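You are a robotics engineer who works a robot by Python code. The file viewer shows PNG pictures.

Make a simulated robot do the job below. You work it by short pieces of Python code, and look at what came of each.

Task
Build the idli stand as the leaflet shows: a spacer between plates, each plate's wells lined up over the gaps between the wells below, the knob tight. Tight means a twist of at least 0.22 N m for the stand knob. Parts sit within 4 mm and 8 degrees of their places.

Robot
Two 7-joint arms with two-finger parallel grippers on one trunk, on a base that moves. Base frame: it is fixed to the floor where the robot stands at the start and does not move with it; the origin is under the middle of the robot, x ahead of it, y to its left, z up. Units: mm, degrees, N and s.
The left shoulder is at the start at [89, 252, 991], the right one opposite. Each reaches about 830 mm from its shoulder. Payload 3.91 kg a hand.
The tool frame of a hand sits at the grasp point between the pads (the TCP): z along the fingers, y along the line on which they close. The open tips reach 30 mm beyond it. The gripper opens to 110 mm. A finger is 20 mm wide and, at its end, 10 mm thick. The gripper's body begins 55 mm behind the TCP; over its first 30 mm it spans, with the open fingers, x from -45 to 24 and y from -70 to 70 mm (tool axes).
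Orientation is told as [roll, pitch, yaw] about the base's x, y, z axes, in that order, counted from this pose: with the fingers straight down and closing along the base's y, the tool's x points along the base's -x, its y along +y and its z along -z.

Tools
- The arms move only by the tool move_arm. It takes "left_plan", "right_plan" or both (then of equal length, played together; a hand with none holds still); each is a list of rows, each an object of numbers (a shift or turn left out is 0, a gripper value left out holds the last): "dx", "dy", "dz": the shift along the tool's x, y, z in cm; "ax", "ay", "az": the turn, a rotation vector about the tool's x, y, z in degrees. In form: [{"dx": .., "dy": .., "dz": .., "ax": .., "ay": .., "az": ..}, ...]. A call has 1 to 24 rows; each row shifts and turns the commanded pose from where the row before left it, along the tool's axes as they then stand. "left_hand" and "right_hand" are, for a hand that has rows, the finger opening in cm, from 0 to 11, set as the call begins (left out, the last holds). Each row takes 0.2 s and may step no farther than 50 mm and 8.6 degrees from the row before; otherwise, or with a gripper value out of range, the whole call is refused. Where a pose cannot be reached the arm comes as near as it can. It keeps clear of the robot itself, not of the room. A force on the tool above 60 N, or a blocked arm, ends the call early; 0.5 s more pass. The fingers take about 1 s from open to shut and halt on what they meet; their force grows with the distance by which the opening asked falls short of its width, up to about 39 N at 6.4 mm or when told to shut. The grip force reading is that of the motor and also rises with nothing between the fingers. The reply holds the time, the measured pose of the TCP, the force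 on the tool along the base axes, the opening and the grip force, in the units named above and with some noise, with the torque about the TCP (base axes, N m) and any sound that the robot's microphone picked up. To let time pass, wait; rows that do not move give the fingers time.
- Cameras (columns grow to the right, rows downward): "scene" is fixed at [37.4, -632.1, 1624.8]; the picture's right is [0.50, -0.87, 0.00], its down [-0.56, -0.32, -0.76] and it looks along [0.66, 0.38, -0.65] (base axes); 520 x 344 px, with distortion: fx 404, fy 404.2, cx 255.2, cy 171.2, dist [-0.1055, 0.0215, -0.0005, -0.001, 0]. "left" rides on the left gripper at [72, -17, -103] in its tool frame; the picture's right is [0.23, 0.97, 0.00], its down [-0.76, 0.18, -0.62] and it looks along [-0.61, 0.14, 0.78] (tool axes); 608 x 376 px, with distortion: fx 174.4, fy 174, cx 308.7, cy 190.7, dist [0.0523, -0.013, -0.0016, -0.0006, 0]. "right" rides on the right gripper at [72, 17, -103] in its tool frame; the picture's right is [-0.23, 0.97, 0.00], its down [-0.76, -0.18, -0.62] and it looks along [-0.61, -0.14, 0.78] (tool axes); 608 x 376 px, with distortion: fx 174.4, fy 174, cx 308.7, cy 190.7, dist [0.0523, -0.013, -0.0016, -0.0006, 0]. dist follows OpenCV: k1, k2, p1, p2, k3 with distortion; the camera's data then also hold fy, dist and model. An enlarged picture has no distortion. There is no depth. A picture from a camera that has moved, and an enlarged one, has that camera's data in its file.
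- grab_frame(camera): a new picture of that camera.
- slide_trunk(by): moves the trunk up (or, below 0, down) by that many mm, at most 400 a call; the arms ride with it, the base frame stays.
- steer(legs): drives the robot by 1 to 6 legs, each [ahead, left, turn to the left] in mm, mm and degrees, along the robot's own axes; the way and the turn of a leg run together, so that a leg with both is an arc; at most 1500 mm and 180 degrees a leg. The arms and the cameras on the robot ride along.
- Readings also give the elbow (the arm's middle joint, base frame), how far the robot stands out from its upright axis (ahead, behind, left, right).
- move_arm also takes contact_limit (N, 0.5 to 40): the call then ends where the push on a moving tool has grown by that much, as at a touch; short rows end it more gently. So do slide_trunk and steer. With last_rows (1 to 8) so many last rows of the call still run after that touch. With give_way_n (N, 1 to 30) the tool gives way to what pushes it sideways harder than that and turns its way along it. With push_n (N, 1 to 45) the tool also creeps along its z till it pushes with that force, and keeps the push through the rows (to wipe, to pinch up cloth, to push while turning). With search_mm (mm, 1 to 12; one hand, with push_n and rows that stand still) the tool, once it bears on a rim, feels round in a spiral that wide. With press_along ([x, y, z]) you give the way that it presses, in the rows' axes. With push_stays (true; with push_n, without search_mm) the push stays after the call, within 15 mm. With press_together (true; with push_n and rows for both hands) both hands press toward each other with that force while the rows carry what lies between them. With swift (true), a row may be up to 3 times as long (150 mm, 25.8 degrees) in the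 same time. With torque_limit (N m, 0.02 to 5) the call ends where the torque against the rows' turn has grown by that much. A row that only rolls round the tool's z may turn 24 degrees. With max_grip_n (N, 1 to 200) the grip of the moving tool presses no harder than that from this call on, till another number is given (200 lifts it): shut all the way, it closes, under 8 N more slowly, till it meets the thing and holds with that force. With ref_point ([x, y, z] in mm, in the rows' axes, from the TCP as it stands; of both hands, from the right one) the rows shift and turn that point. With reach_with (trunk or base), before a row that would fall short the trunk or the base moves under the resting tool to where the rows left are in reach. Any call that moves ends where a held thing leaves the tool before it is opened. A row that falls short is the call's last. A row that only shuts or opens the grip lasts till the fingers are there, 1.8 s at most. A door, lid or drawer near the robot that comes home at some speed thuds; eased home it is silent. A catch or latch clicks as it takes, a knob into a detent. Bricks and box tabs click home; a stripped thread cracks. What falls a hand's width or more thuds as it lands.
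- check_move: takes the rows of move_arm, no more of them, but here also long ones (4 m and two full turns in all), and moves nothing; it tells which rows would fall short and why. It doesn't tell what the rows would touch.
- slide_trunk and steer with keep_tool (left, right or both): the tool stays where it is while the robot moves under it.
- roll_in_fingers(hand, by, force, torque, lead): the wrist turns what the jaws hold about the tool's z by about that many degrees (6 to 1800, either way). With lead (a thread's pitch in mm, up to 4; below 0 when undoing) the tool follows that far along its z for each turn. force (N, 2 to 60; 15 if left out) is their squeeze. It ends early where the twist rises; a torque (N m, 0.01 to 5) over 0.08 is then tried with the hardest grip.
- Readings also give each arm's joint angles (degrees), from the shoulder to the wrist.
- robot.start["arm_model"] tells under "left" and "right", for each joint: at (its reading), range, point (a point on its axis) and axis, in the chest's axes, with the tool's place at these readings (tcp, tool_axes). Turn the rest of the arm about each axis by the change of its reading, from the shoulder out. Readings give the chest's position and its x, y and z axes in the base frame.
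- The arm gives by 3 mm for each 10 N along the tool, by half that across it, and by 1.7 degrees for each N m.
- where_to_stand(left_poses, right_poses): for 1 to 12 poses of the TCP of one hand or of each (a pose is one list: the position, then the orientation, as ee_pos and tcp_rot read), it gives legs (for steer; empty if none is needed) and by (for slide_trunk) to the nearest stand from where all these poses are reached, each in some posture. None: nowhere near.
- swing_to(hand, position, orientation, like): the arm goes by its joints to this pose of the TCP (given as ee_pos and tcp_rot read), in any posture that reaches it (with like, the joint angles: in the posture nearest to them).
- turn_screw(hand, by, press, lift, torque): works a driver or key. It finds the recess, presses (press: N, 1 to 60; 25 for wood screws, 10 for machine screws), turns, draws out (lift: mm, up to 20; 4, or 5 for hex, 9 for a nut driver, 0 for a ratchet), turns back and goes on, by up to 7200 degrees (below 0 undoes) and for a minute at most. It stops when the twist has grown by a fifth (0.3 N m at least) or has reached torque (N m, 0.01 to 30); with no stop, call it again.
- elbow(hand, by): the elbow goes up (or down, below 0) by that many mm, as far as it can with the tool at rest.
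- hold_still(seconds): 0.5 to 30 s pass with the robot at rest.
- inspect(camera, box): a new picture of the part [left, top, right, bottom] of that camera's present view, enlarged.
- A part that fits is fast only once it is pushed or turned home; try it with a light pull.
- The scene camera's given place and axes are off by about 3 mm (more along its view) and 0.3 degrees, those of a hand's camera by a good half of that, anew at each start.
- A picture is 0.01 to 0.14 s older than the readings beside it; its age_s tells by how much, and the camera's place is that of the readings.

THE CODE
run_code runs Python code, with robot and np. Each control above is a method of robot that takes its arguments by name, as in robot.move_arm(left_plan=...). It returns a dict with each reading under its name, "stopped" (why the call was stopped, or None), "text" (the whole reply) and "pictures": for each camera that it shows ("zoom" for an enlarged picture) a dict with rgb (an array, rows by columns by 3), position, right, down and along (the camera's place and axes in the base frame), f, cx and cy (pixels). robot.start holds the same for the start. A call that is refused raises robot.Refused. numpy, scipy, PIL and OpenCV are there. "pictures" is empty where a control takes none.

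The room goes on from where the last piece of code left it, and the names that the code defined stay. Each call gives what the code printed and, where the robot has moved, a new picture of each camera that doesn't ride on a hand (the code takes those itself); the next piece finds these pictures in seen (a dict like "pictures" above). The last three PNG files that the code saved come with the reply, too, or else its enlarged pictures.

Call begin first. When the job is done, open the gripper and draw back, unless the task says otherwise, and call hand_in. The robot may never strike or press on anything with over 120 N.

Request:
begin()

```text
The code runs in /workdir/runs/start0.
time_s: 0.0
left_ee_pos: [429.1, 38.2, 1130.1]
left_tcp_rot: [0.0, -0.1, 0.0]
left_ft_force: [-0.3, -1.0, -0.3]
left_wrist_torque: [-0.02, -0.03, 0.01]
left_opening: 110.1
left_grasp_force: 0.0
left_joint angles: [158.5, 13.5, -73.2, 82.9, -58.7, 115.2, -98.6]
left_elbow: [362.8, 299.2, 1174.7]
right_ee_pos: [366.8, -293.9, 1204.4]
right_tcp_rot: [0.0, -0.1, 0.0]
right_ft_force: [-0.4, 0.5, 0.1]
right_wrist_torque: [0.0, -0.05, 0.0]
right_opening: 110.3
right_grasp_force: 0.0
right_joint angles: [31.9, 141.5, 43.2, 91.2, 147.4, -110.7, 35.9]
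right_elbow: [131.1, -442.8, 1260.2]
trunk travel left (down, up): [-250.0, 264.0]
robot x, y, heading: [-1.5, 1.5, -0.2]
stands out: [478.0, 321.0, 374.0, 524.0]
chest position: [73.8, -0.4, 1002.1]
chest axes: [[0.8068, 0.0, -0.5908], [0.0, 1.0, 0.0], [0.5908, 0.0, 0.8068]]
at 0 s; pictures: scene
```

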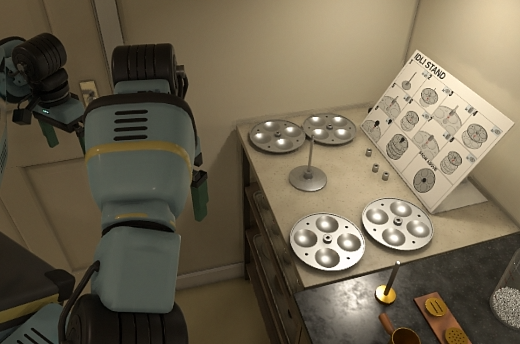

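```python
from PIL import Image
import cv2
def save(p,name,scale=1):
    im=Image.fromarray(p['rgb'])
    if scale!=1: im=im.resize((int(im.width*scale),int(im.height*scale)),Image.LANCZOS)
    im.save(name)
r=robot.inspect(camera='scene',box=[355,40,520,220]); save(r['pictures']['zoom'],'a.png'); print(r['text'])
r=robot.inspect(camera='scene',box=[235,95,415,205]); save(r['pictures']['zoom'],'b.png')
r=robot.inspect(camera='scene',box=[280,180,450,290]); save(r['pictures']['zoom'],'c.png')
print({k:v for k,v in r['pictures']['zoom'].items() if k!='rgb'}, r['pictures']['zoom']['rgb'].shape)
print(robot.start.keys())
print(robot.start['arm_model'])
```

```text
1.82 times; it has an f, cx and cy of its own
{'position': array([  37.4, -632.1, 1624.8]), 'right': array([ 0.4966, -0.868 ,  0.    ]), 'down': array([-0.5629, -0.322 , -0.7612]), 'along': array([ 0.6607,  0.378 , -0.6485]), 'f': 1185.4, 'cx': -72.8, 'cy': -20.3, 'age_s': 0.021} (347, 520, 3)
dict_keys(['stopped', 'text', 'time_s', 'left_ee_pos', 'left_tcp_rot', 'left_ft_force', 'left_wrist_torque', 'left_opening', 'left_grasp_force', 'left_joint angles', 'left_elbow', 'right_ee_pos', 'right_tcp_rot', 'right_ft_force', 'right_wrist_torque', 'right_opening', 'right_grasp_force', 'right_joint angles', 'right_elbow', 'trunk travel left (down, up)', 'robot x, y, heading', 'stands out', 'chest position', 'chest axes', 'pictures', 'arm_model'])
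{'left': {'at': [158.49, 13.51, -73.19, 82.89, -58.68, 115.16, -98.6], 'range': [[-66.0, 170.0], [-23.0, 147.0], [-147.0, 147.0], [2.0, 144.0], [-164.0, 164.0], [-115.0, 115.0], [-172.0, 172.0]], 'point': [[20.0, 182.0, 0.0], [20.0, 252.0, 0.0], [55.6, 275.3, 90.3], [133.0, 301.8, 310.5], [130.5, 224.3, 377.9], [100.9, 37.4, 466.4], [133.4, 37.4, 422.0]], 'axis': [[0.0, -1.0, 0.0], [-0.9303, 0.0, 0.3667], [-0.3565, -0.2336, -0.9046], [0.9154, -0.2811, -0.2882], [0.1414, 0.8947, -0.4237], [0.7979, 0.1503, 0.5838], [-0.5905, 0.0003, 0.807]], 'slides': [False, False, False, False, False, False, False], 'tcp': [213.1, 37.3, 313.1], 'tool_axes': [[-0.807, -0.0008, -0.5905], [-0.0005, 1.0, -0.0007], [0.5905, -0.0003, -0.807]]}, 'right': {'at': [31.94, 141.53, 43.19, 91.16, 147.43, -110.75, 35.88], 'range': [[-66.0, 170.0], [-23.0, 147.0], [-147.0, 147.0], [2.0, 144.0], [-164.0, 164.0], [-115.0, 115.0], [-172.0, 172.0]], 'point': [[20.0, -182.0, 0.0], [20.0, -252.0, 0.0], [-21.4, -314.1, 66.3], [-106.0, -443.0, 243.5], [-78.7, -407.4, 336.0], [5.2, -292.9, 489.2], [37.7, -292.9, 444.8]], 'axis': [[0.0, -1.0, 0.0], [-0.8486, 0.0, -0.5291], [-0.4142, -0.6222, 0.6643], [-0.8207, 0.5708, 0.0229], [0.4018, 0.5483, 0.7334], [0.473, -0.8101, 0.3465], [0.5909, -0.0001, -0.8067]], 'slides': [False, False, False, False, False, False, False], 'tcp': [117.5, -292.9, 335.9], 'tool_axes': [[-0.8067, -0.0002, -0.5909], [-0.0001, 1.0, -0.0002], [0.5909, -0.0001, -0.8067]]}}
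at 0 s; pictures: a.png, b.png, c.png
```

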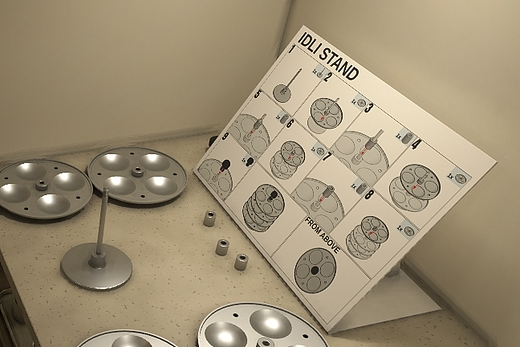

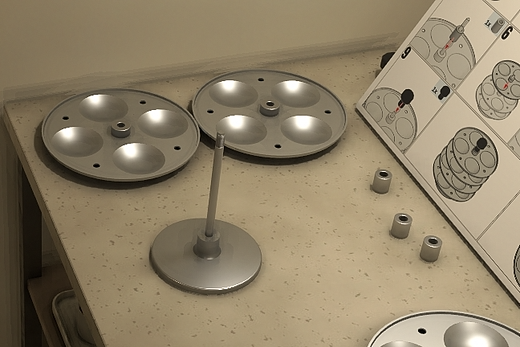

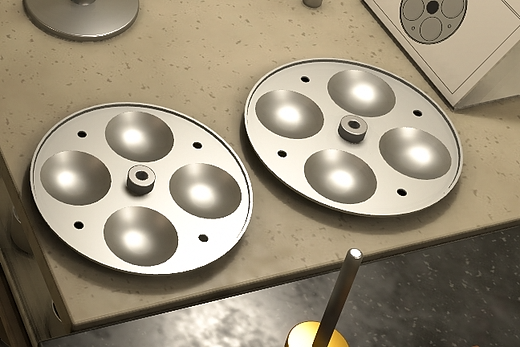

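```python
r=robot.inspect(camera='scene',box=[385,45,475,125]); save(r['pictures']['zoom'],'a.png',2); print(r['text'])
r=robot.inspect(camera='scene',box=[355,90,445,170]); save(r['pictures']['zoom'],'b.png',2)
r=robot.inspect(camera='scene',box=[400,100,505,205]); save(r['pictures']['zoom'],'c.png',2)
```

```text
4.09 times; it has an f, cx and cy of its own
at 0 s; pictures: a.png, b.png, c.png
```

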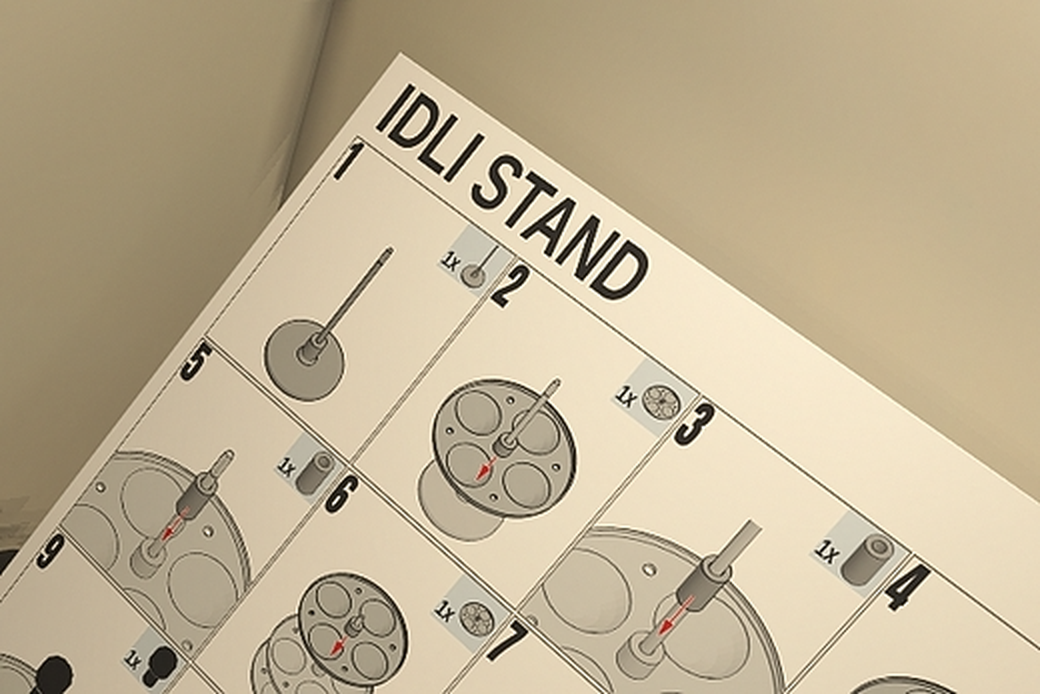

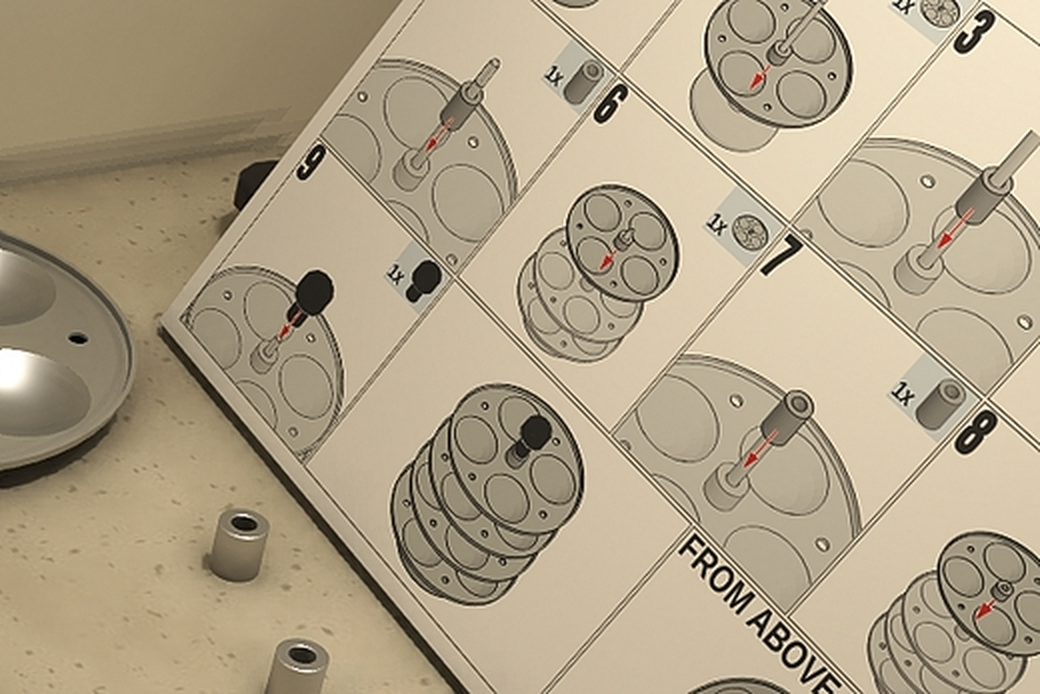

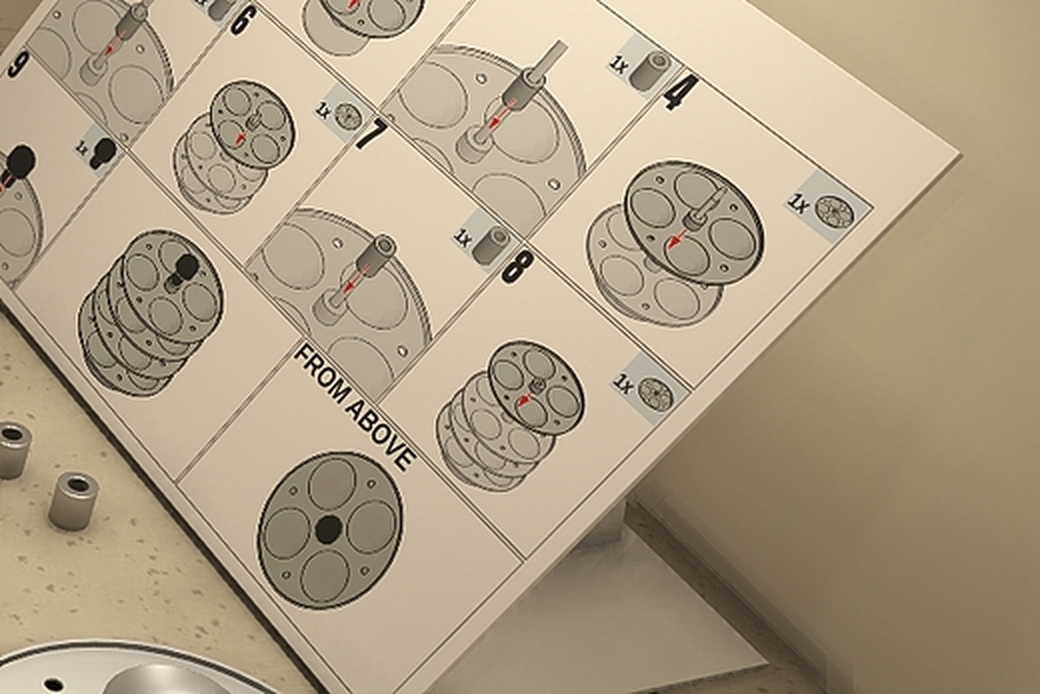

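```python
from scipy.spatial.transform import Rotation as Rot
def ray(p,u,v):
    x=(u-p['cx'])/p['f']; y=(v-p['cy'])/p.get('fy',p['f'])
    if 'dist' in p and p['dist'] is not None:
        K=np.array([[p['f'],0,p['cx']],[0,p.get('fy',p['f']),p['cy']],[0,0,1.]])
        q=cv2.undistortPointsIter(np.array([[[u,v]]],float),K,np.array(p['dist'],float),None,None,(cv2.TERM_CRITERIA_COUNT|cv2.TERM_CRITERIA_EPS,50,1e-9))[0,0]; x,y=q
    d=np.array(p['along'])+x*np.array(p['right'])+y*np.array(p['down'])
    return np.array(p['position'],float), d/np.linalg.norm(d)
def onz(p,u,v,z):
    o,d=ray(p,u,v); return o+d*(z-o[2])/d[2]
def proj(p,P):
    P=np.atleast_2d(np.array(P,float))-np.array(p['position'])
    Rm=np.array([p['right'],p['down'],p['along']],float)
    c=P@np.linalg.inv(Rm); x=c[:,0]/c[:,2]; y=c[:,1]/c[:,2]
    if 'dist' in p and p['dist'] is not None:
        k1,k2,p1,p2,k3=p['dist']; r2=x*x+y*y; s=1+k1*r2+k2*r2*r2+k3*r2**3
        x,y=x*s+2*p1*x*y+p2*(r2+2*x*x), y*s+p1*(r2+2*y*y)+2*p2*x*y
    return np.stack([p['cx']+p['f']*x,p['cy']+p.get('fy',p['f'])*y],1)
def tri(obs):
    A=np.zeros((3,3));b=np.zeros(3)
    for p,u,v in obs:
        o,d=ray(p,u,v); M=np.eye(3)-np.outer(d,d); A+=M; b+=M@o
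    X=np.linalg.solve(A,b)
    return X,[np.linalg.norm(np.cross(X-ray(*ob)[0],ray(*ob)[1])) for ob in obs]
S0=robot.start['pictures']['scene']
print({k:v for k,v in S0.items() if k!='rgb'})
L0=robot.grab_frame(camera='left')['pictures']['left']; save(L0,'a.png',2)
R0=robot.grab_frame(camera='right')['pictures']['right']; save(R0,'b.png',2)
print({k:v for k,v in L0.items() if k!='rgb'})
save(S0,'c.png',2)
for z in (800,850,900):
    print(z,[onz(S0,u,v,z).round() for u,v in [(308,178),(277,135),(329,127),(327,240),(397,223),(368,155),(375,170),(385,178),(370,113),(237,125),(303,287)]])
```

```text
{'position': array([  37.4, -632.1, 1624.8]), 'right': array([ 0.4966, -0.868 ,  0.    ]), 'down': array([-0.5629, -0.322 , -0.7612]), 'along': array([ 0.6607,  0.378 , -0.6485]), 'f': 404.0, 'cx': 255.2, 'cy': 171.2, 'fy': 404.2, 'dist': array([-0.1055,  0.0215, -0.0005, -0.001 ,  0.    ]), 'model': 'radial', 'age_s': 0.021}
{'position': array([ 358.2,   19.5, 1232.2]), 'right': array([-2.269e-01,  9.740e-01, -4.000e-04]), 'down': array([0.7614, 0.1776, 0.6234]), 'along': array([ 0.6073,  0.1411, -0.7819]), 'f': 174.4, 'cx': 308.7, 'cy': 190.7, 'fy': 174.0, 'dist': array([ 0.0523, -0.013 , -0.0016, -0.0006,  0.    ]), 'model': 'radial', 'age_s': 0.031}
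800 [array([ 931., -309.,  800.]), array([1086., -120.,  800.]), array([1226., -261.,  800.]), array([ 729., -455.,  800.]), array([ 881., -603.,  800.]), array([1137., -437.,  800.]), array([1073., -480.,  800.]), array([1051., -520.,  800.]), array([1396., -363.,  800.]), array([1070.,   35.,  800.]), array([ 566., -460.,  800.])]
850 [array([ 877., -329.,  850.]), array([1023., -151.,  850.]), array([1154., -284.,  850.]), array([ 687., -466.,  850.]), array([ 830., -605.,  850.]), array([1070., -448.,  850.]), array([1010., -490.,  850.]), array([ 989., -526.,  850.]), array([1313., -379.,  850.]), array([1007.,   -6.,  850.]), array([ 534., -471.,  850.])]
900 [array([ 822., -348.,  900.]), array([ 959., -182.,  900.]), array([1082., -306.,  900.]), array([ 645., -476.,  900.]), array([ 779., -606.,  900.]), array([1003., -460.,  900.]), array([ 947., -499.,  900.]), array([ 928., -533.,  900.]), array([1231., -396.,  900.]), array([945., -46., 900.]), array([ 502., -481.,  900.])]
at 0 s; pictures: a.png, b.png, c.png
```

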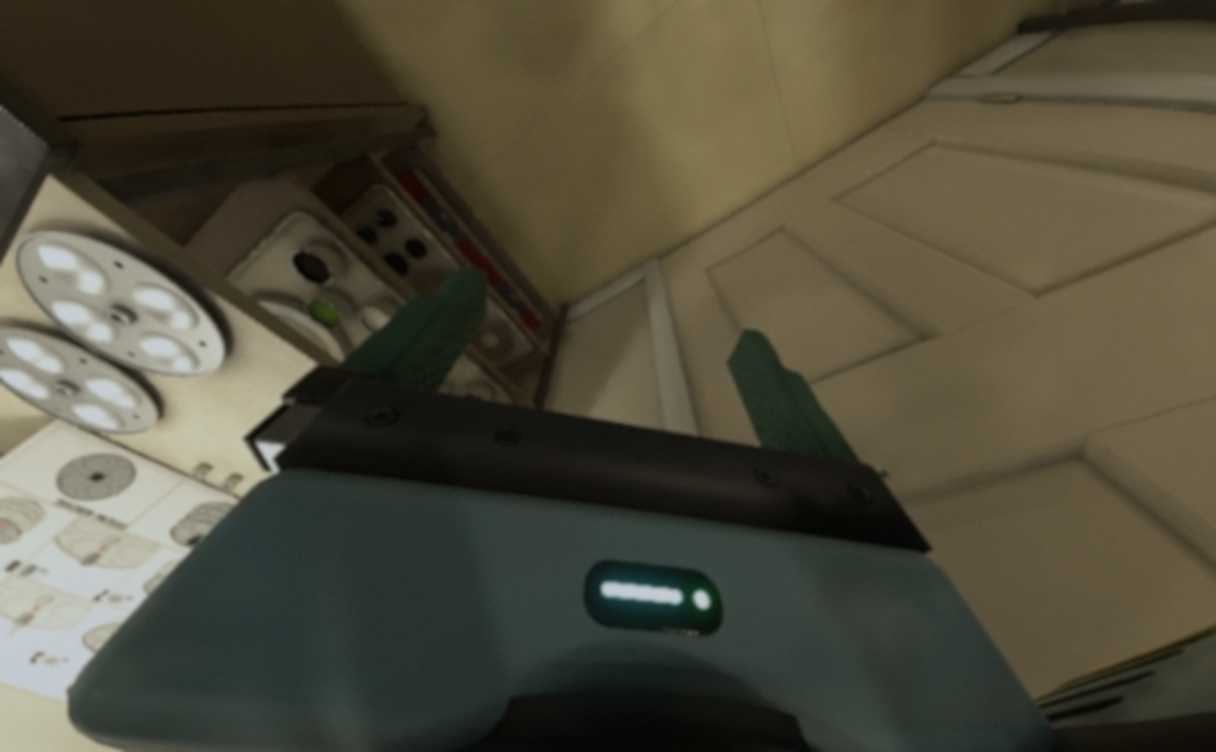

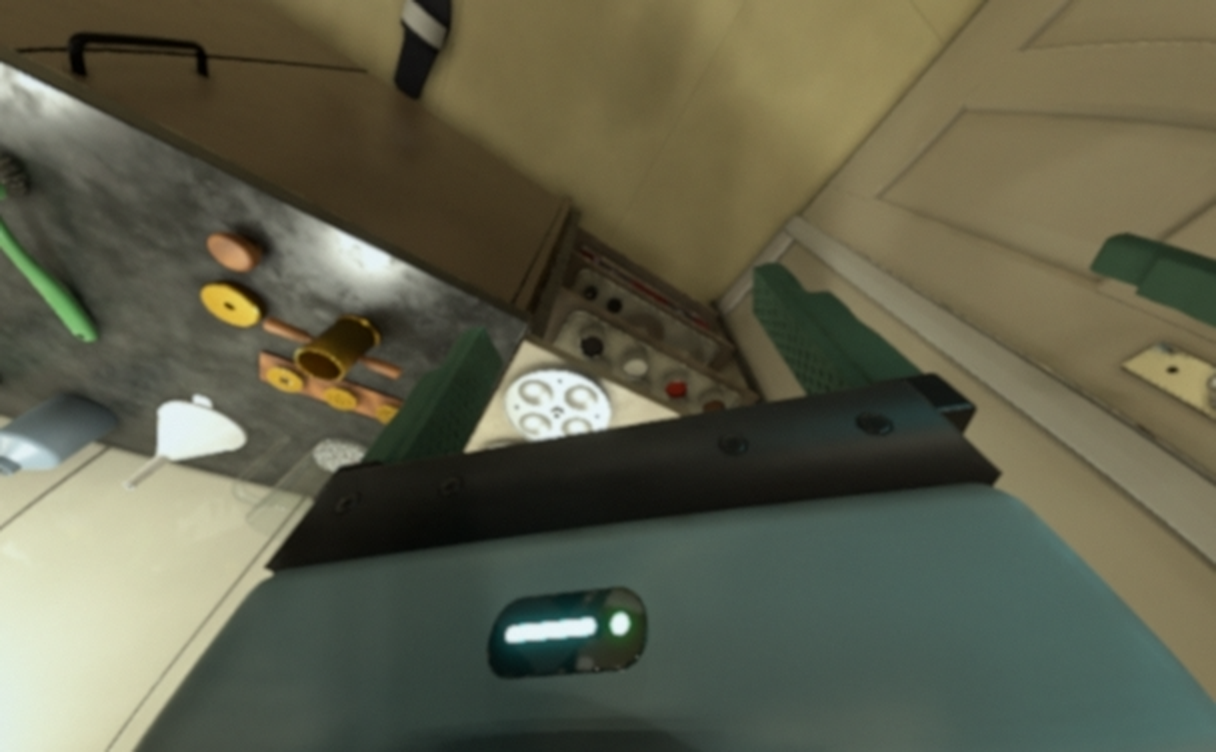

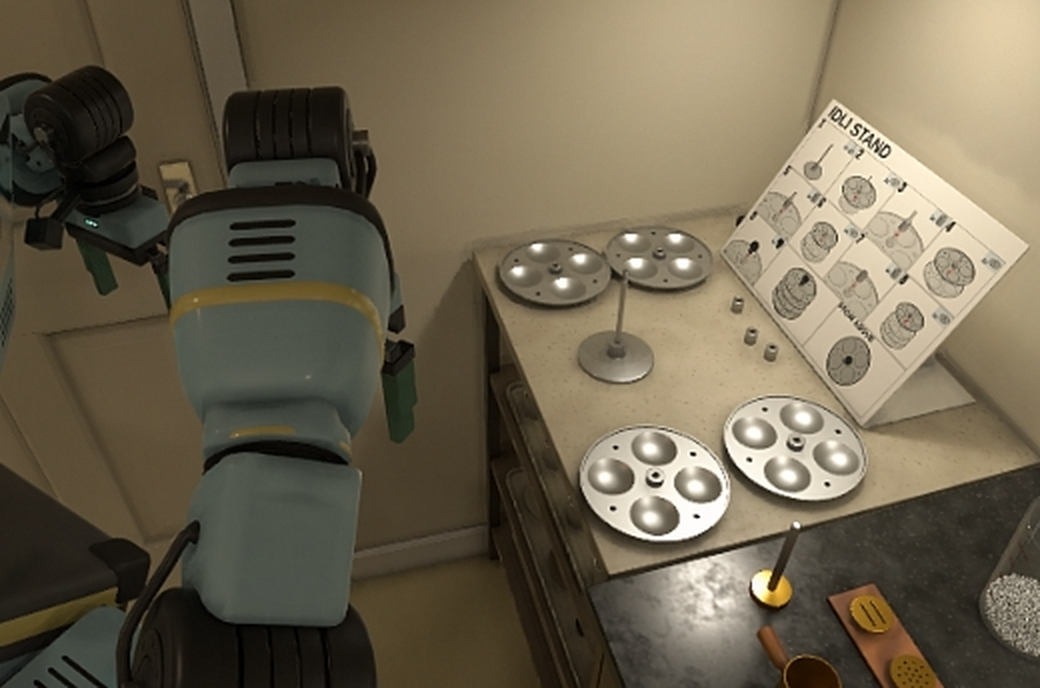

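```python
print(tri([(S0,327.5,238.5),(L0,61.5,157.5),(R0,278.5,206)]))
print(tri([(S0,397.5,220.5),(L0,34,193.5)]))
print('corner',tri([(S0,304,288),(L0,26,87),(R0,263,169)]))
# floor features
for n,p,u,v in [('Lwall corner',L0,283,153),('L door frame',L0,327,130),('L door far',L0,510,15),('L leg',L0,213,63),('R leg',R0,287,102),('R wall',R0,358,153),('R door',R0,394,114),('R door2',R0,493,0)]:
    print(n,onz(p,u,v,0).round())
```

```text
(array([ 675.36789299, -470.47286699,  869.93607083]), [np.float64(1.3242359584068246), np.float64(2.050778850632974), np.float64(2.887542284633464)])
(array([ 817.44673911, -604.44951162,  867.40198911]), [np.float64(2.5529372514392774), np.float64(2.552937251439391)])
corner (array([ 535.50528951, -474.67152283,  849.51304957]), [np.float64(2.2446054041004366), np.float64(1.2940034767418322), np.float64(1.8814842954742235)])
Lwall corner [999. -34.   0.]
L door frame [754. 243.   0.]
L door far [ 29. 949.   0.]
L leg [ 549. -484.    0.]
R leg [ 531. -482.    0.]
R wall [1020.  -34.    0.]
R door [778. 224.   0.]
R door2 [337. 657.  -0.]
at 0 s; pictures: none, as the robot has not moved
```

```python
R0m=np.diag([-1.,1,-1])
c45=np.sqrt(.5)
TB=np.array([[c45,c45,0],[-c45,c45,0],[0,0,1]])  # columns: u,v,z in base
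def B(p): return np.array(p,float)@TB.T
def U(p): return np.array(p,float)@TB
def rpy2R(a): return Rot.from_euler('xyz',a,degrees=True).as_matrix()@R0m
def R2rpy(R): return Rot.from_matrix(R@R0m).as_euler('xyz',degrees=True)
ST=dict(robot.start)
def upd(r):
    for k,v in r.items():
        if k not in('pictures',): ST[k]=v
    return r
def pose(h): return np.array(ST[h+'_ee_pos'],float), rpy2R(ST[h+'_tcp_rot'])
def show(hs=('left','right')):
    for h in hs:
        p,R=pose(h)
        print(h,'uvz',U(p).round(1),'z',U(R[:,2]).round(3),'x',U(R[:,0]).round(3),'elb',U(ST[h+'_elbow']).round(),'q',np.round(ST[h+'_joint angles']),'open',ST[h+'_opening'],'gf',ST[h+'_grasp_force'],'F',U(ST[h+'_ft_force']).round(1),'T',U(ST[h+'_wrist_torque']).round(2))
    if ST.get('stopped'): print('STOPPED',ST['stopped'])
r=upd(robot.slide_trunk(by=150,keep_tool='both')); print(r['text'])
r=upd(robot.steer(legs=[[0,0,-45]])); print(r['text'])
show()
```

```text
time_s: 2.8
left_ee_pos: [430.1, 36.4, 1128.6]
left_tcp_rot: [0.0, 0.0, 0.0]
left_ft_force: [-0.4, 0.8, 0.2]
left_wrist_torque: [-0.04, 0.01, -0.01]
left_opening: 110.1
left_grasp_force: 0.0
left_joint angles: [137.9, 19.1, -83.5, 98.8, -67.9, 99.7, -97.1]
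left_elbow: [365.4, 333.2, 1257.4]
right_ee_pos: [365.7, -292.6, 1203.3]
right_tcp_rot: [0.0, -0.1, 0.0]
right_ft_force: [-0.6, -0.4, 0.0]
right_wrist_torque: [-0.01, -0.01, -0.01]
right_opening: 110.3
right_grasp_force: 0.1
right_joint angles: [19.2, 134.3, 34.5, 113.9, 138.7, -89.3, 40.7]
right_elbow: [121.2, -478.8, 1375.8]
trunk travel left (down, up): [-400.0, 114.0]
robot x, y, heading: [-1.5, 1.5, -0.2]
stands out: [476.0, 291.0, 393.0, 559.0]
chest position: [45.8, -1.6, 1145.2]
chest axes: [[0.8922, 0.0, -0.4515], [0.0, 1.0, 0.0], [0.4515, 0.0, 0.8922]]
time_s: 5.4
left_ee_pos: [330.9, -276.1, 1129.1]
left_tcp_rot: [0.0, 0.0, -44.7]
left_ft_force: [-0.2, 0.6, 0.5]
left_wrist_torque: [0.01, -0.03, 0.03]
left_opening: 110.1
left_grasp_force: 0.0
left_joint angles: [138.0, 19.0, -83.4, 98.8, -67.8, 99.7, -97.1]
left_elbow: [493.5, -20.4, 1258.0]
right_ee_pos: [54.1, -466.4, 1204.0]
right_tcp_rot: [0.1, 0.0, -44.7]
right_ft_force: [-0.7, 0.1, 0.1]
right_wrist_torque: [0.01, -0.01, -0.01]
right_opening: 110.3
right_grasp_force: 0.0
right_joint angles: [19.4, 134.3, 34.6, 113.9, 138.8, -89.4, 40.7]
right_elbow: [-250.8, -424.8, 1373.4]
trunk travel left (down, up): [-399.0, 115.0]
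robot x, y, heading: [-3.6, 1.4, -44.7]
stands out: [476.0, 291.0, 393.0, 559.0]
chest position: [33.3, -32.6, 1145.6]
chest axes: [[0.6337, -0.6279, -0.4518], [0.7038, 0.7104, -0.0001], [0.321, -0.3179, 0.8921]]
left uvz [ 429.2   38.7 1129.1] z [ 0.  0. -1.] x [-1.    -0.005  0.   ] elb [ 363.  335. 1258.] q [138.  19. -83.  99. -68. 100. -97.] open 110.1 gf 0.0 F [-0.6  0.3  0.5] T [ 0.03 -0.01  0.03]
right uvz [ 368.  -291.5 1204. ] z [-0.     0.002 -1.   ] x [-1.    -0.005  0.   ] elb [ 123. -478. 1373.] q [ 19. 134.  35. 114. 139. -89.  41.] open 110.3 gf 0.0 F [-0.6 -0.4  0.1] T [ 0.01  0.   -0.01]
at 5 s; pictures: scene
```

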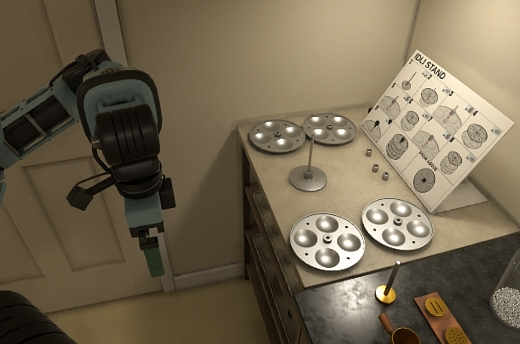

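```python
AM=robot.start['arm_model']
def fk_chest(h,q):
    m=AM[h]; R=np.eye(3); t=np.zeros(3); pts=[]
    for i in range(7):
        a=np.array(m['axis'][i]); a=a/np.linalg.norm(a); p=np.array(m['point'][i])
        pts.append(R@p+t)
        Ri=Rot.from_rotvec(a*np.radians(q[i]-m['at'][i])).as_matrix()
        t=R@(p-Ri@p)+t; R=R@Ri
    return R@np.array(m['tcp'])+t, R@np.array(m['tool_axes']).T, np.array(pts)
def fk(h,q,chest=None):
    cp,ca=chest if chest is not None else (np.array(ST['chest position']),np.array(ST['chest axes']).T)
    p,R,pts=fk_chest(h,q)
    return ca@p+cp, ca@R, pts@ca.T+cp
for h in('left','right'):
    p,R,pts=fk(h,ST[h+'_joint angles']); print(p.round(1),ST[h+'_ee_pos'],R2rpy(R).round(1),ST[h+'_tcp_rot'],pts[3].round(),ST[h+'_elbow'])
def zoom(cam,box):
    return robot.inspect(camera=cam,box=[int(round(b)) for b in box])['pictures']['zoom']
def zc(cam,u,v,w=87,h=58):
    return zoom(cam,[u-w/2,v-h/2,u+w/2,v+h/2])
Z={}
Z['stand']=zc('scene',309,164,96,64); save(Z['stand'],'a.png',2)
Z['A']=zc('scene',327,241,96,64); save(Z['A'],'b.png',2)
Z['sp']=zc('scene',376,165); save(Z['sp'],'c.png',2)
Z['B']=zc('scene',397,224,96,64);Z['C']=zc('scene',277,136);Z['D']=zc('scene',329,128);Z['knob']=zc('scene',370,113)
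print({k:v for k,v in Z['stand'].items() if k!='rgb'})
```

```text
[ 331.9 -276.5 1129.9] [330.9, -276.1, 1129.1] [ -0.    0.1 -44.7] [0.0, 0.0, -44.7] [ 494.  -21. 1257.] [493.5, -20.4, 1258.0]
[  54.7 -465.9 1205.5] [54.1, -466.4, 1204.0] [ -0.   -0.1 -44.7] [0.1, 0.0, -44.7] [-251. -425. 1376.] [-250.8, -424.8, 1373.4]
{'position': array([  37.4, -632.1, 1624.8]), 'right': array([ 0.4966, -0.868 ,  0.    ]), 'down': array([-0.5629, -0.322 , -0.7612]), 'along': array([ 0.6607,  0.378 , -0.6485]), 'f': 2168.6, 'cx': -31.2, 'cy': 212.2, 'age_s': 0.043}
at 5 s; pictures: a.png, b.png, c.png
```

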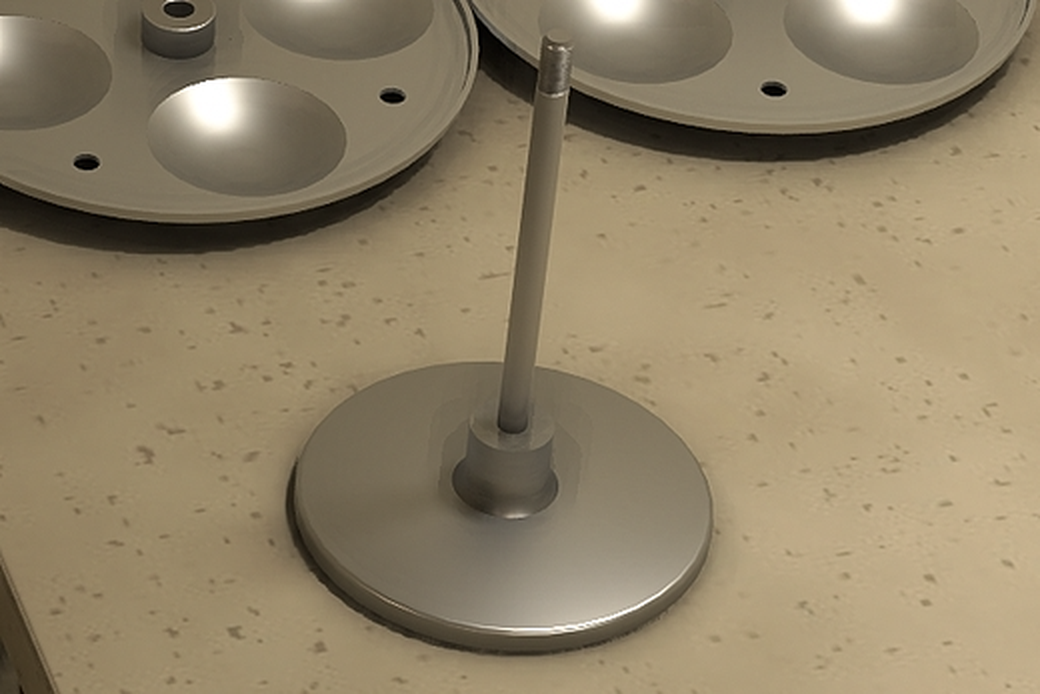

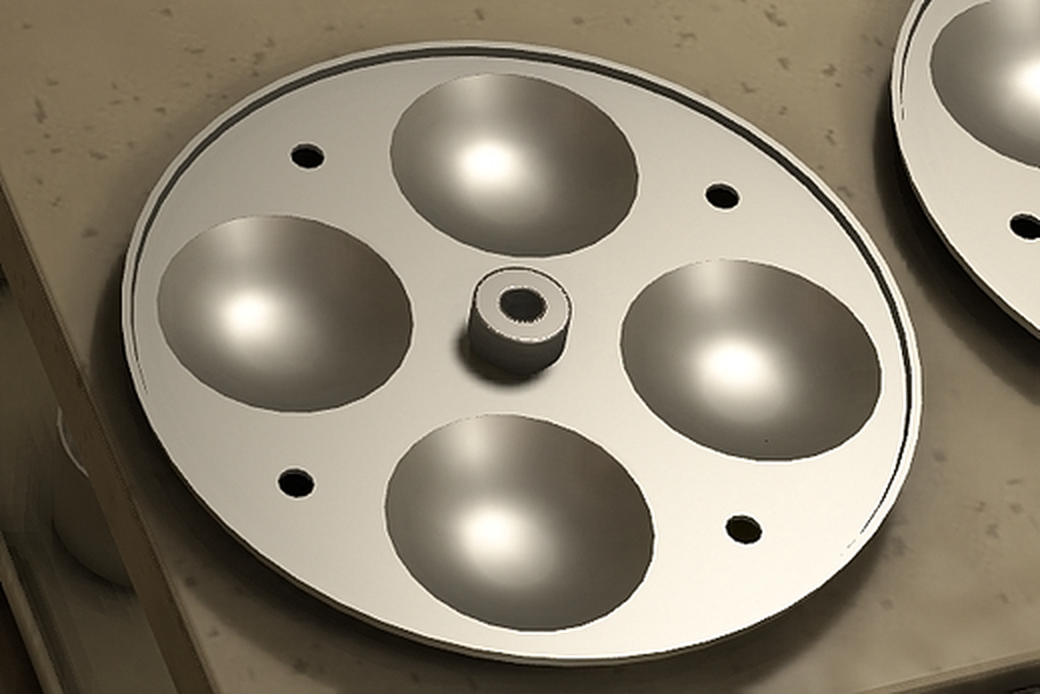

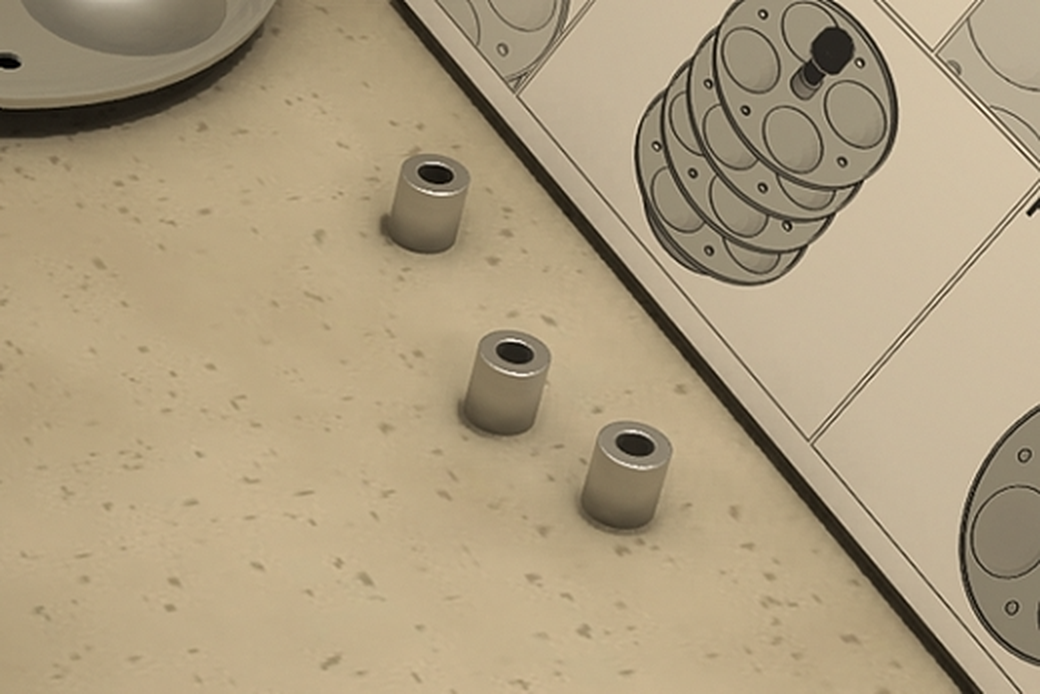

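```python
def h2(u,v,s=2): return ((u+.5)/s-.5,(v+.5)/s-.5)
def circ(P):
    P=np.array(P)[:,:2]; A=np.c_[2*P,np.ones(len(P))]; s=np.linalg.lstsq(A,(P**2).sum(1),rcond=None)[0]
    r=np.sqrt(s[2]+s[0]**2+s[1]**2); return s[:2],r,np.std(np.linalg.norm(P-s[:2],axis=1))
def zat(p,u,v,xy):
    o,d=ray(p,u,v); t=(np.array(xy)-o[:2])@d[:2]/(d[:2]@d[:2]); X=o+t*d; return X[2], np.linalg.norm(X[:2]-xy)
p=Z['stand']
c,r_,e=circ([onz(p,*h2(u,v),857) for u,v in [(296,480),(480,362),(712,510),(530,635),(400,605),(650,600),(370,385),(640,405)]]); print('base',c,U([*c,0]),r_,e)
for n,u,v in [('boss top',511,428),('boss foot',505,482),('thread start',554,88),('tip',558,40)]: print(n,zat(p,*h2(u,v),c))
d=np.linalg.norm(np.r_[c,900]-p['position']); 
dep=(np.r_[c,900]-p['position'])@p['along']; s=dep/p['f']/2; print('mm/px',s,'rod',31*s,'boss',85*s)
p=Z['A']
for z in (863,868):
    c,r_,e=circ([onz(p,*h2(u,v),z) for u,v in [(307,156),(722,196),(744,529),(296,483)]]); print('A holes',c,U([*c,0]),r_,e,'hub top',zat(p,*h2(522,304),c))
    print('rim',circ([onz(p,*h2(u,v),z+3) for u,v in [(122,305),(470,41),(922,385),(570,661),(250,560),(800,600),(250,108),(780,140)]]))
dep=(np.r_[c,878]-p['position'])@p['along']; s=dep/p['f']/2; print('mm/px',s,'hub',98*s,'hole',45*s)
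p=Z['sp']
for (u,v),(u2,v2) in [((434,174),(424,232)),((514,352),(502,412)),((635,444),(620,507))]:
    b=onz(p,*h2(u2,v2),850); dep=(b-p['position'])@p['along']; s=dep/p['f']/2
    print(U(b).round(1),zat(p,*h2(u,v),b[:2]),'dia',73*s,'hole',37*s)
save(Z['B'],'a.png',2);save(Z['C'],'b.png',2);save(Z['D'],'c.png',2)
```

```text
base [ 870.66964682 -329.84786295] [848.89407209 382.41875079   0.        ] 55.06385127970067 0.4955463309147143
boss top (np.float64(879.6858312234585), np.float64(0.2025329636695083))
boss foot (np.float64(860.6990047568386), np.float64(0.22317497533661038))
thread start (np.float64(990.7177100991363), np.float64(1.358345781650496))
tip (np.float64(1005.2167101474258), np.float64(1.0083937789418627))
mm/px 0.26164930449511653 rod 8.111128439348612 boss 22.240190882084907
A holes [ 675.49778358 -468.96532658] [809.25762601 146.04050088   0.        ] 69.17848807025673 0.19920975815092545 hub top (np.float64(873.8097447685635), np.float64(0.12821599991702815))
rim (array([ 674.20289008, -469.81886469]), np.float64(90.62266267562185), np.float64(1.1974266149300377))
A holes [ 671.30969101 -470.0360451 ] [807.05330968 142.3219599    0.        ] 68.72444181092916 0.19790226433267624 hub top (np.float64(878.7387960630738), np.float64(0.12737446670713107))
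rim (array([ 670.00677194, -470.88819215]), np.float64(90.02551808761622), np.float64(1.1895363499397613))
mm/px 0.22638124596371914 hub 22.185362104444476 hole 10.187156068367361
[1074.9  439.3  850. ] (np.float64(869.5532909931339), np.float64(0.8850815994021348)) dia 19.806822695061097 hole 10.039074516674802
[1058.9  365.5  850. ] (np.float64(869.9224206148791), np.float64(0.7844221596034109)) dia 18.89994974314441 hole 9.579426582141688
[1069.8  324.1  850. ] (np.float64(870.8053080752514), np.float64(0.6265839231001308)) dia 18.454012945705465 hole 9.35340382179592
at 5 s; pictures: a.png, b.png, c.png
```

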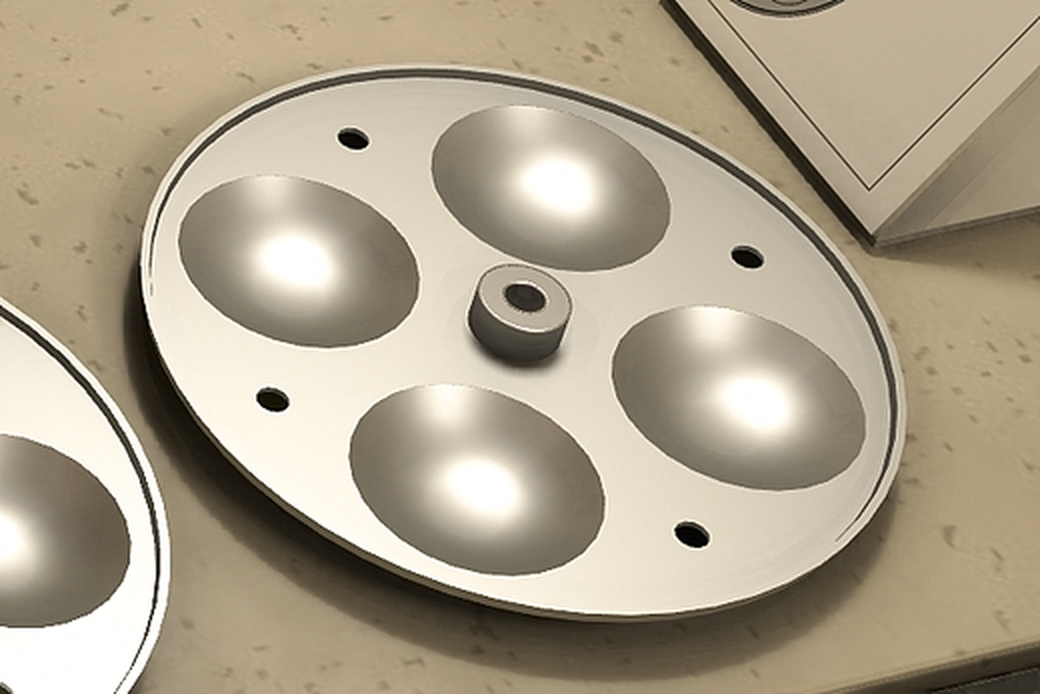

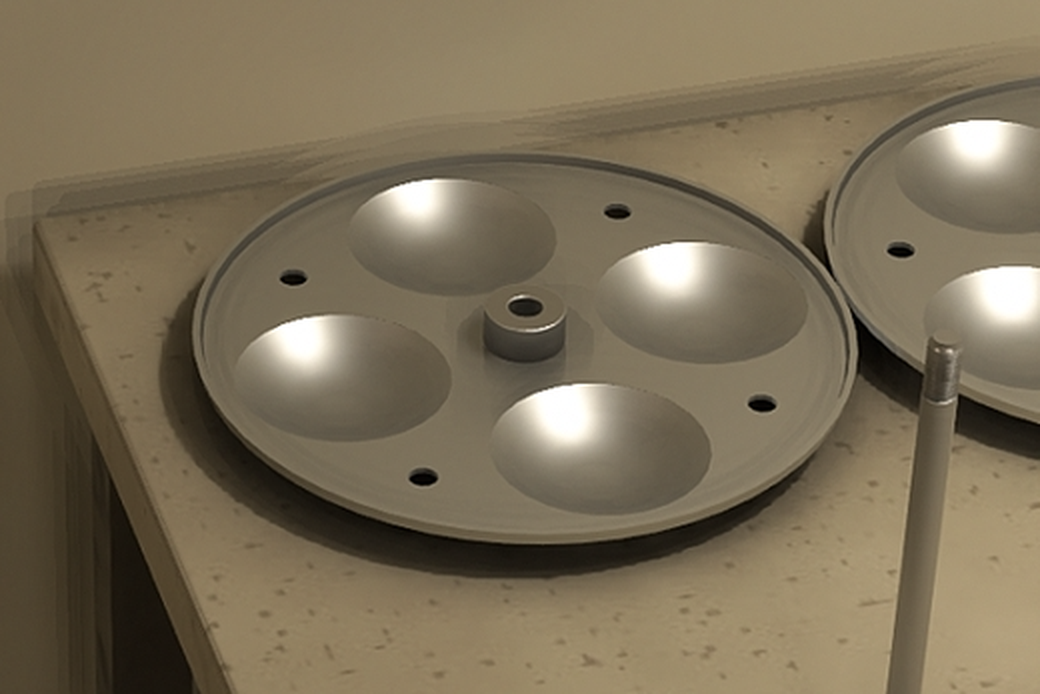

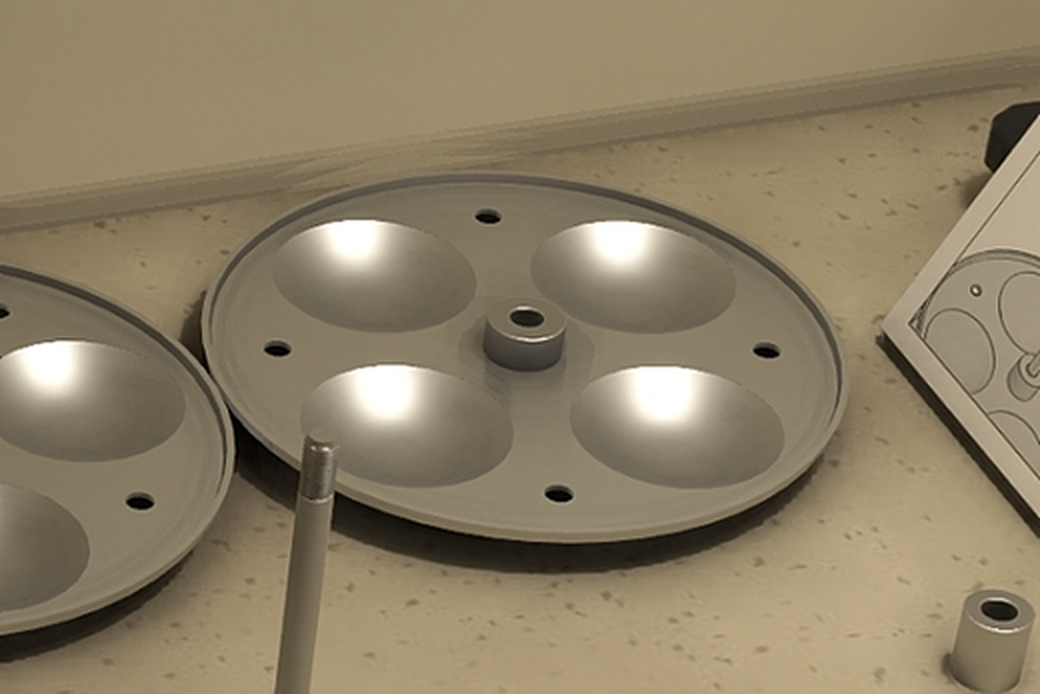

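```python
HP={'A':[(307,156),(722,196),(744,529),(296,483)],'B':[(353,138),(747,257),(692,534),(273,399)],'C':[(293,277),(617,211),(762,403),(423,477)],'D':[(278,348),(488,216),(766,350),(559,493)]}
HUB={'A':(522,304),'B':(525,296),'C':(525,306),'D':(527,317)}
def plate_from(p,pts,z):
    P=np.array([U(onz(p,u,v,z)) for u,v in pts]); c=P.mean(0); d=P-c
    a=np.arctan2(d[:,1],d[:,0]); ang=np.degrees(np.angle(np.exp(4j*a).mean())/4)
    return c,ang,np.linalg.norm(d[:,:2],axis=1)
for k in 'ABCD':
    c,ang,rr=plate_from(Z[k],[h2(*q) for q in HP[k]],865); print(k,c.round(1),round(ang,1),rr.round(1),zat(Z[k],*h2(*HUB[k]),B(c)[:2]))
z=zoom('scene',[60,170,200,290]); save(z,'a.png',2)
z=zc('scene',150,250); save(z,'b.png',2)
z=zoom('left',[160,100,460,260]); save(z,'c.png',2)
```

```text
A [808.4 144.6 865. ] 22.5 [69.2 68.8 69.2 68.8] (np.float64(875.7523544127877), np.float64(0.09270344461858346))
B [1005.3  149.   865. ] 4.8 [69.1 68.4 69.  68.5] (np.float64(876.0184811557265), np.float64(0.0715426832366032))
C [824.4 594.8 865. ] -40.3 [69.2 68.6 69.2 68.8] (np.float64(875.928147009218), np.float64(0.018358714612653235))
D [1005.4  589.5  865. ] -15.3 [68.7 68.7 68.6 68.7] (np.float64(875.8154388791681), np.float64(0.09596431210731439))
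at 5 s; pictures: a.png, b.png, c.png
```

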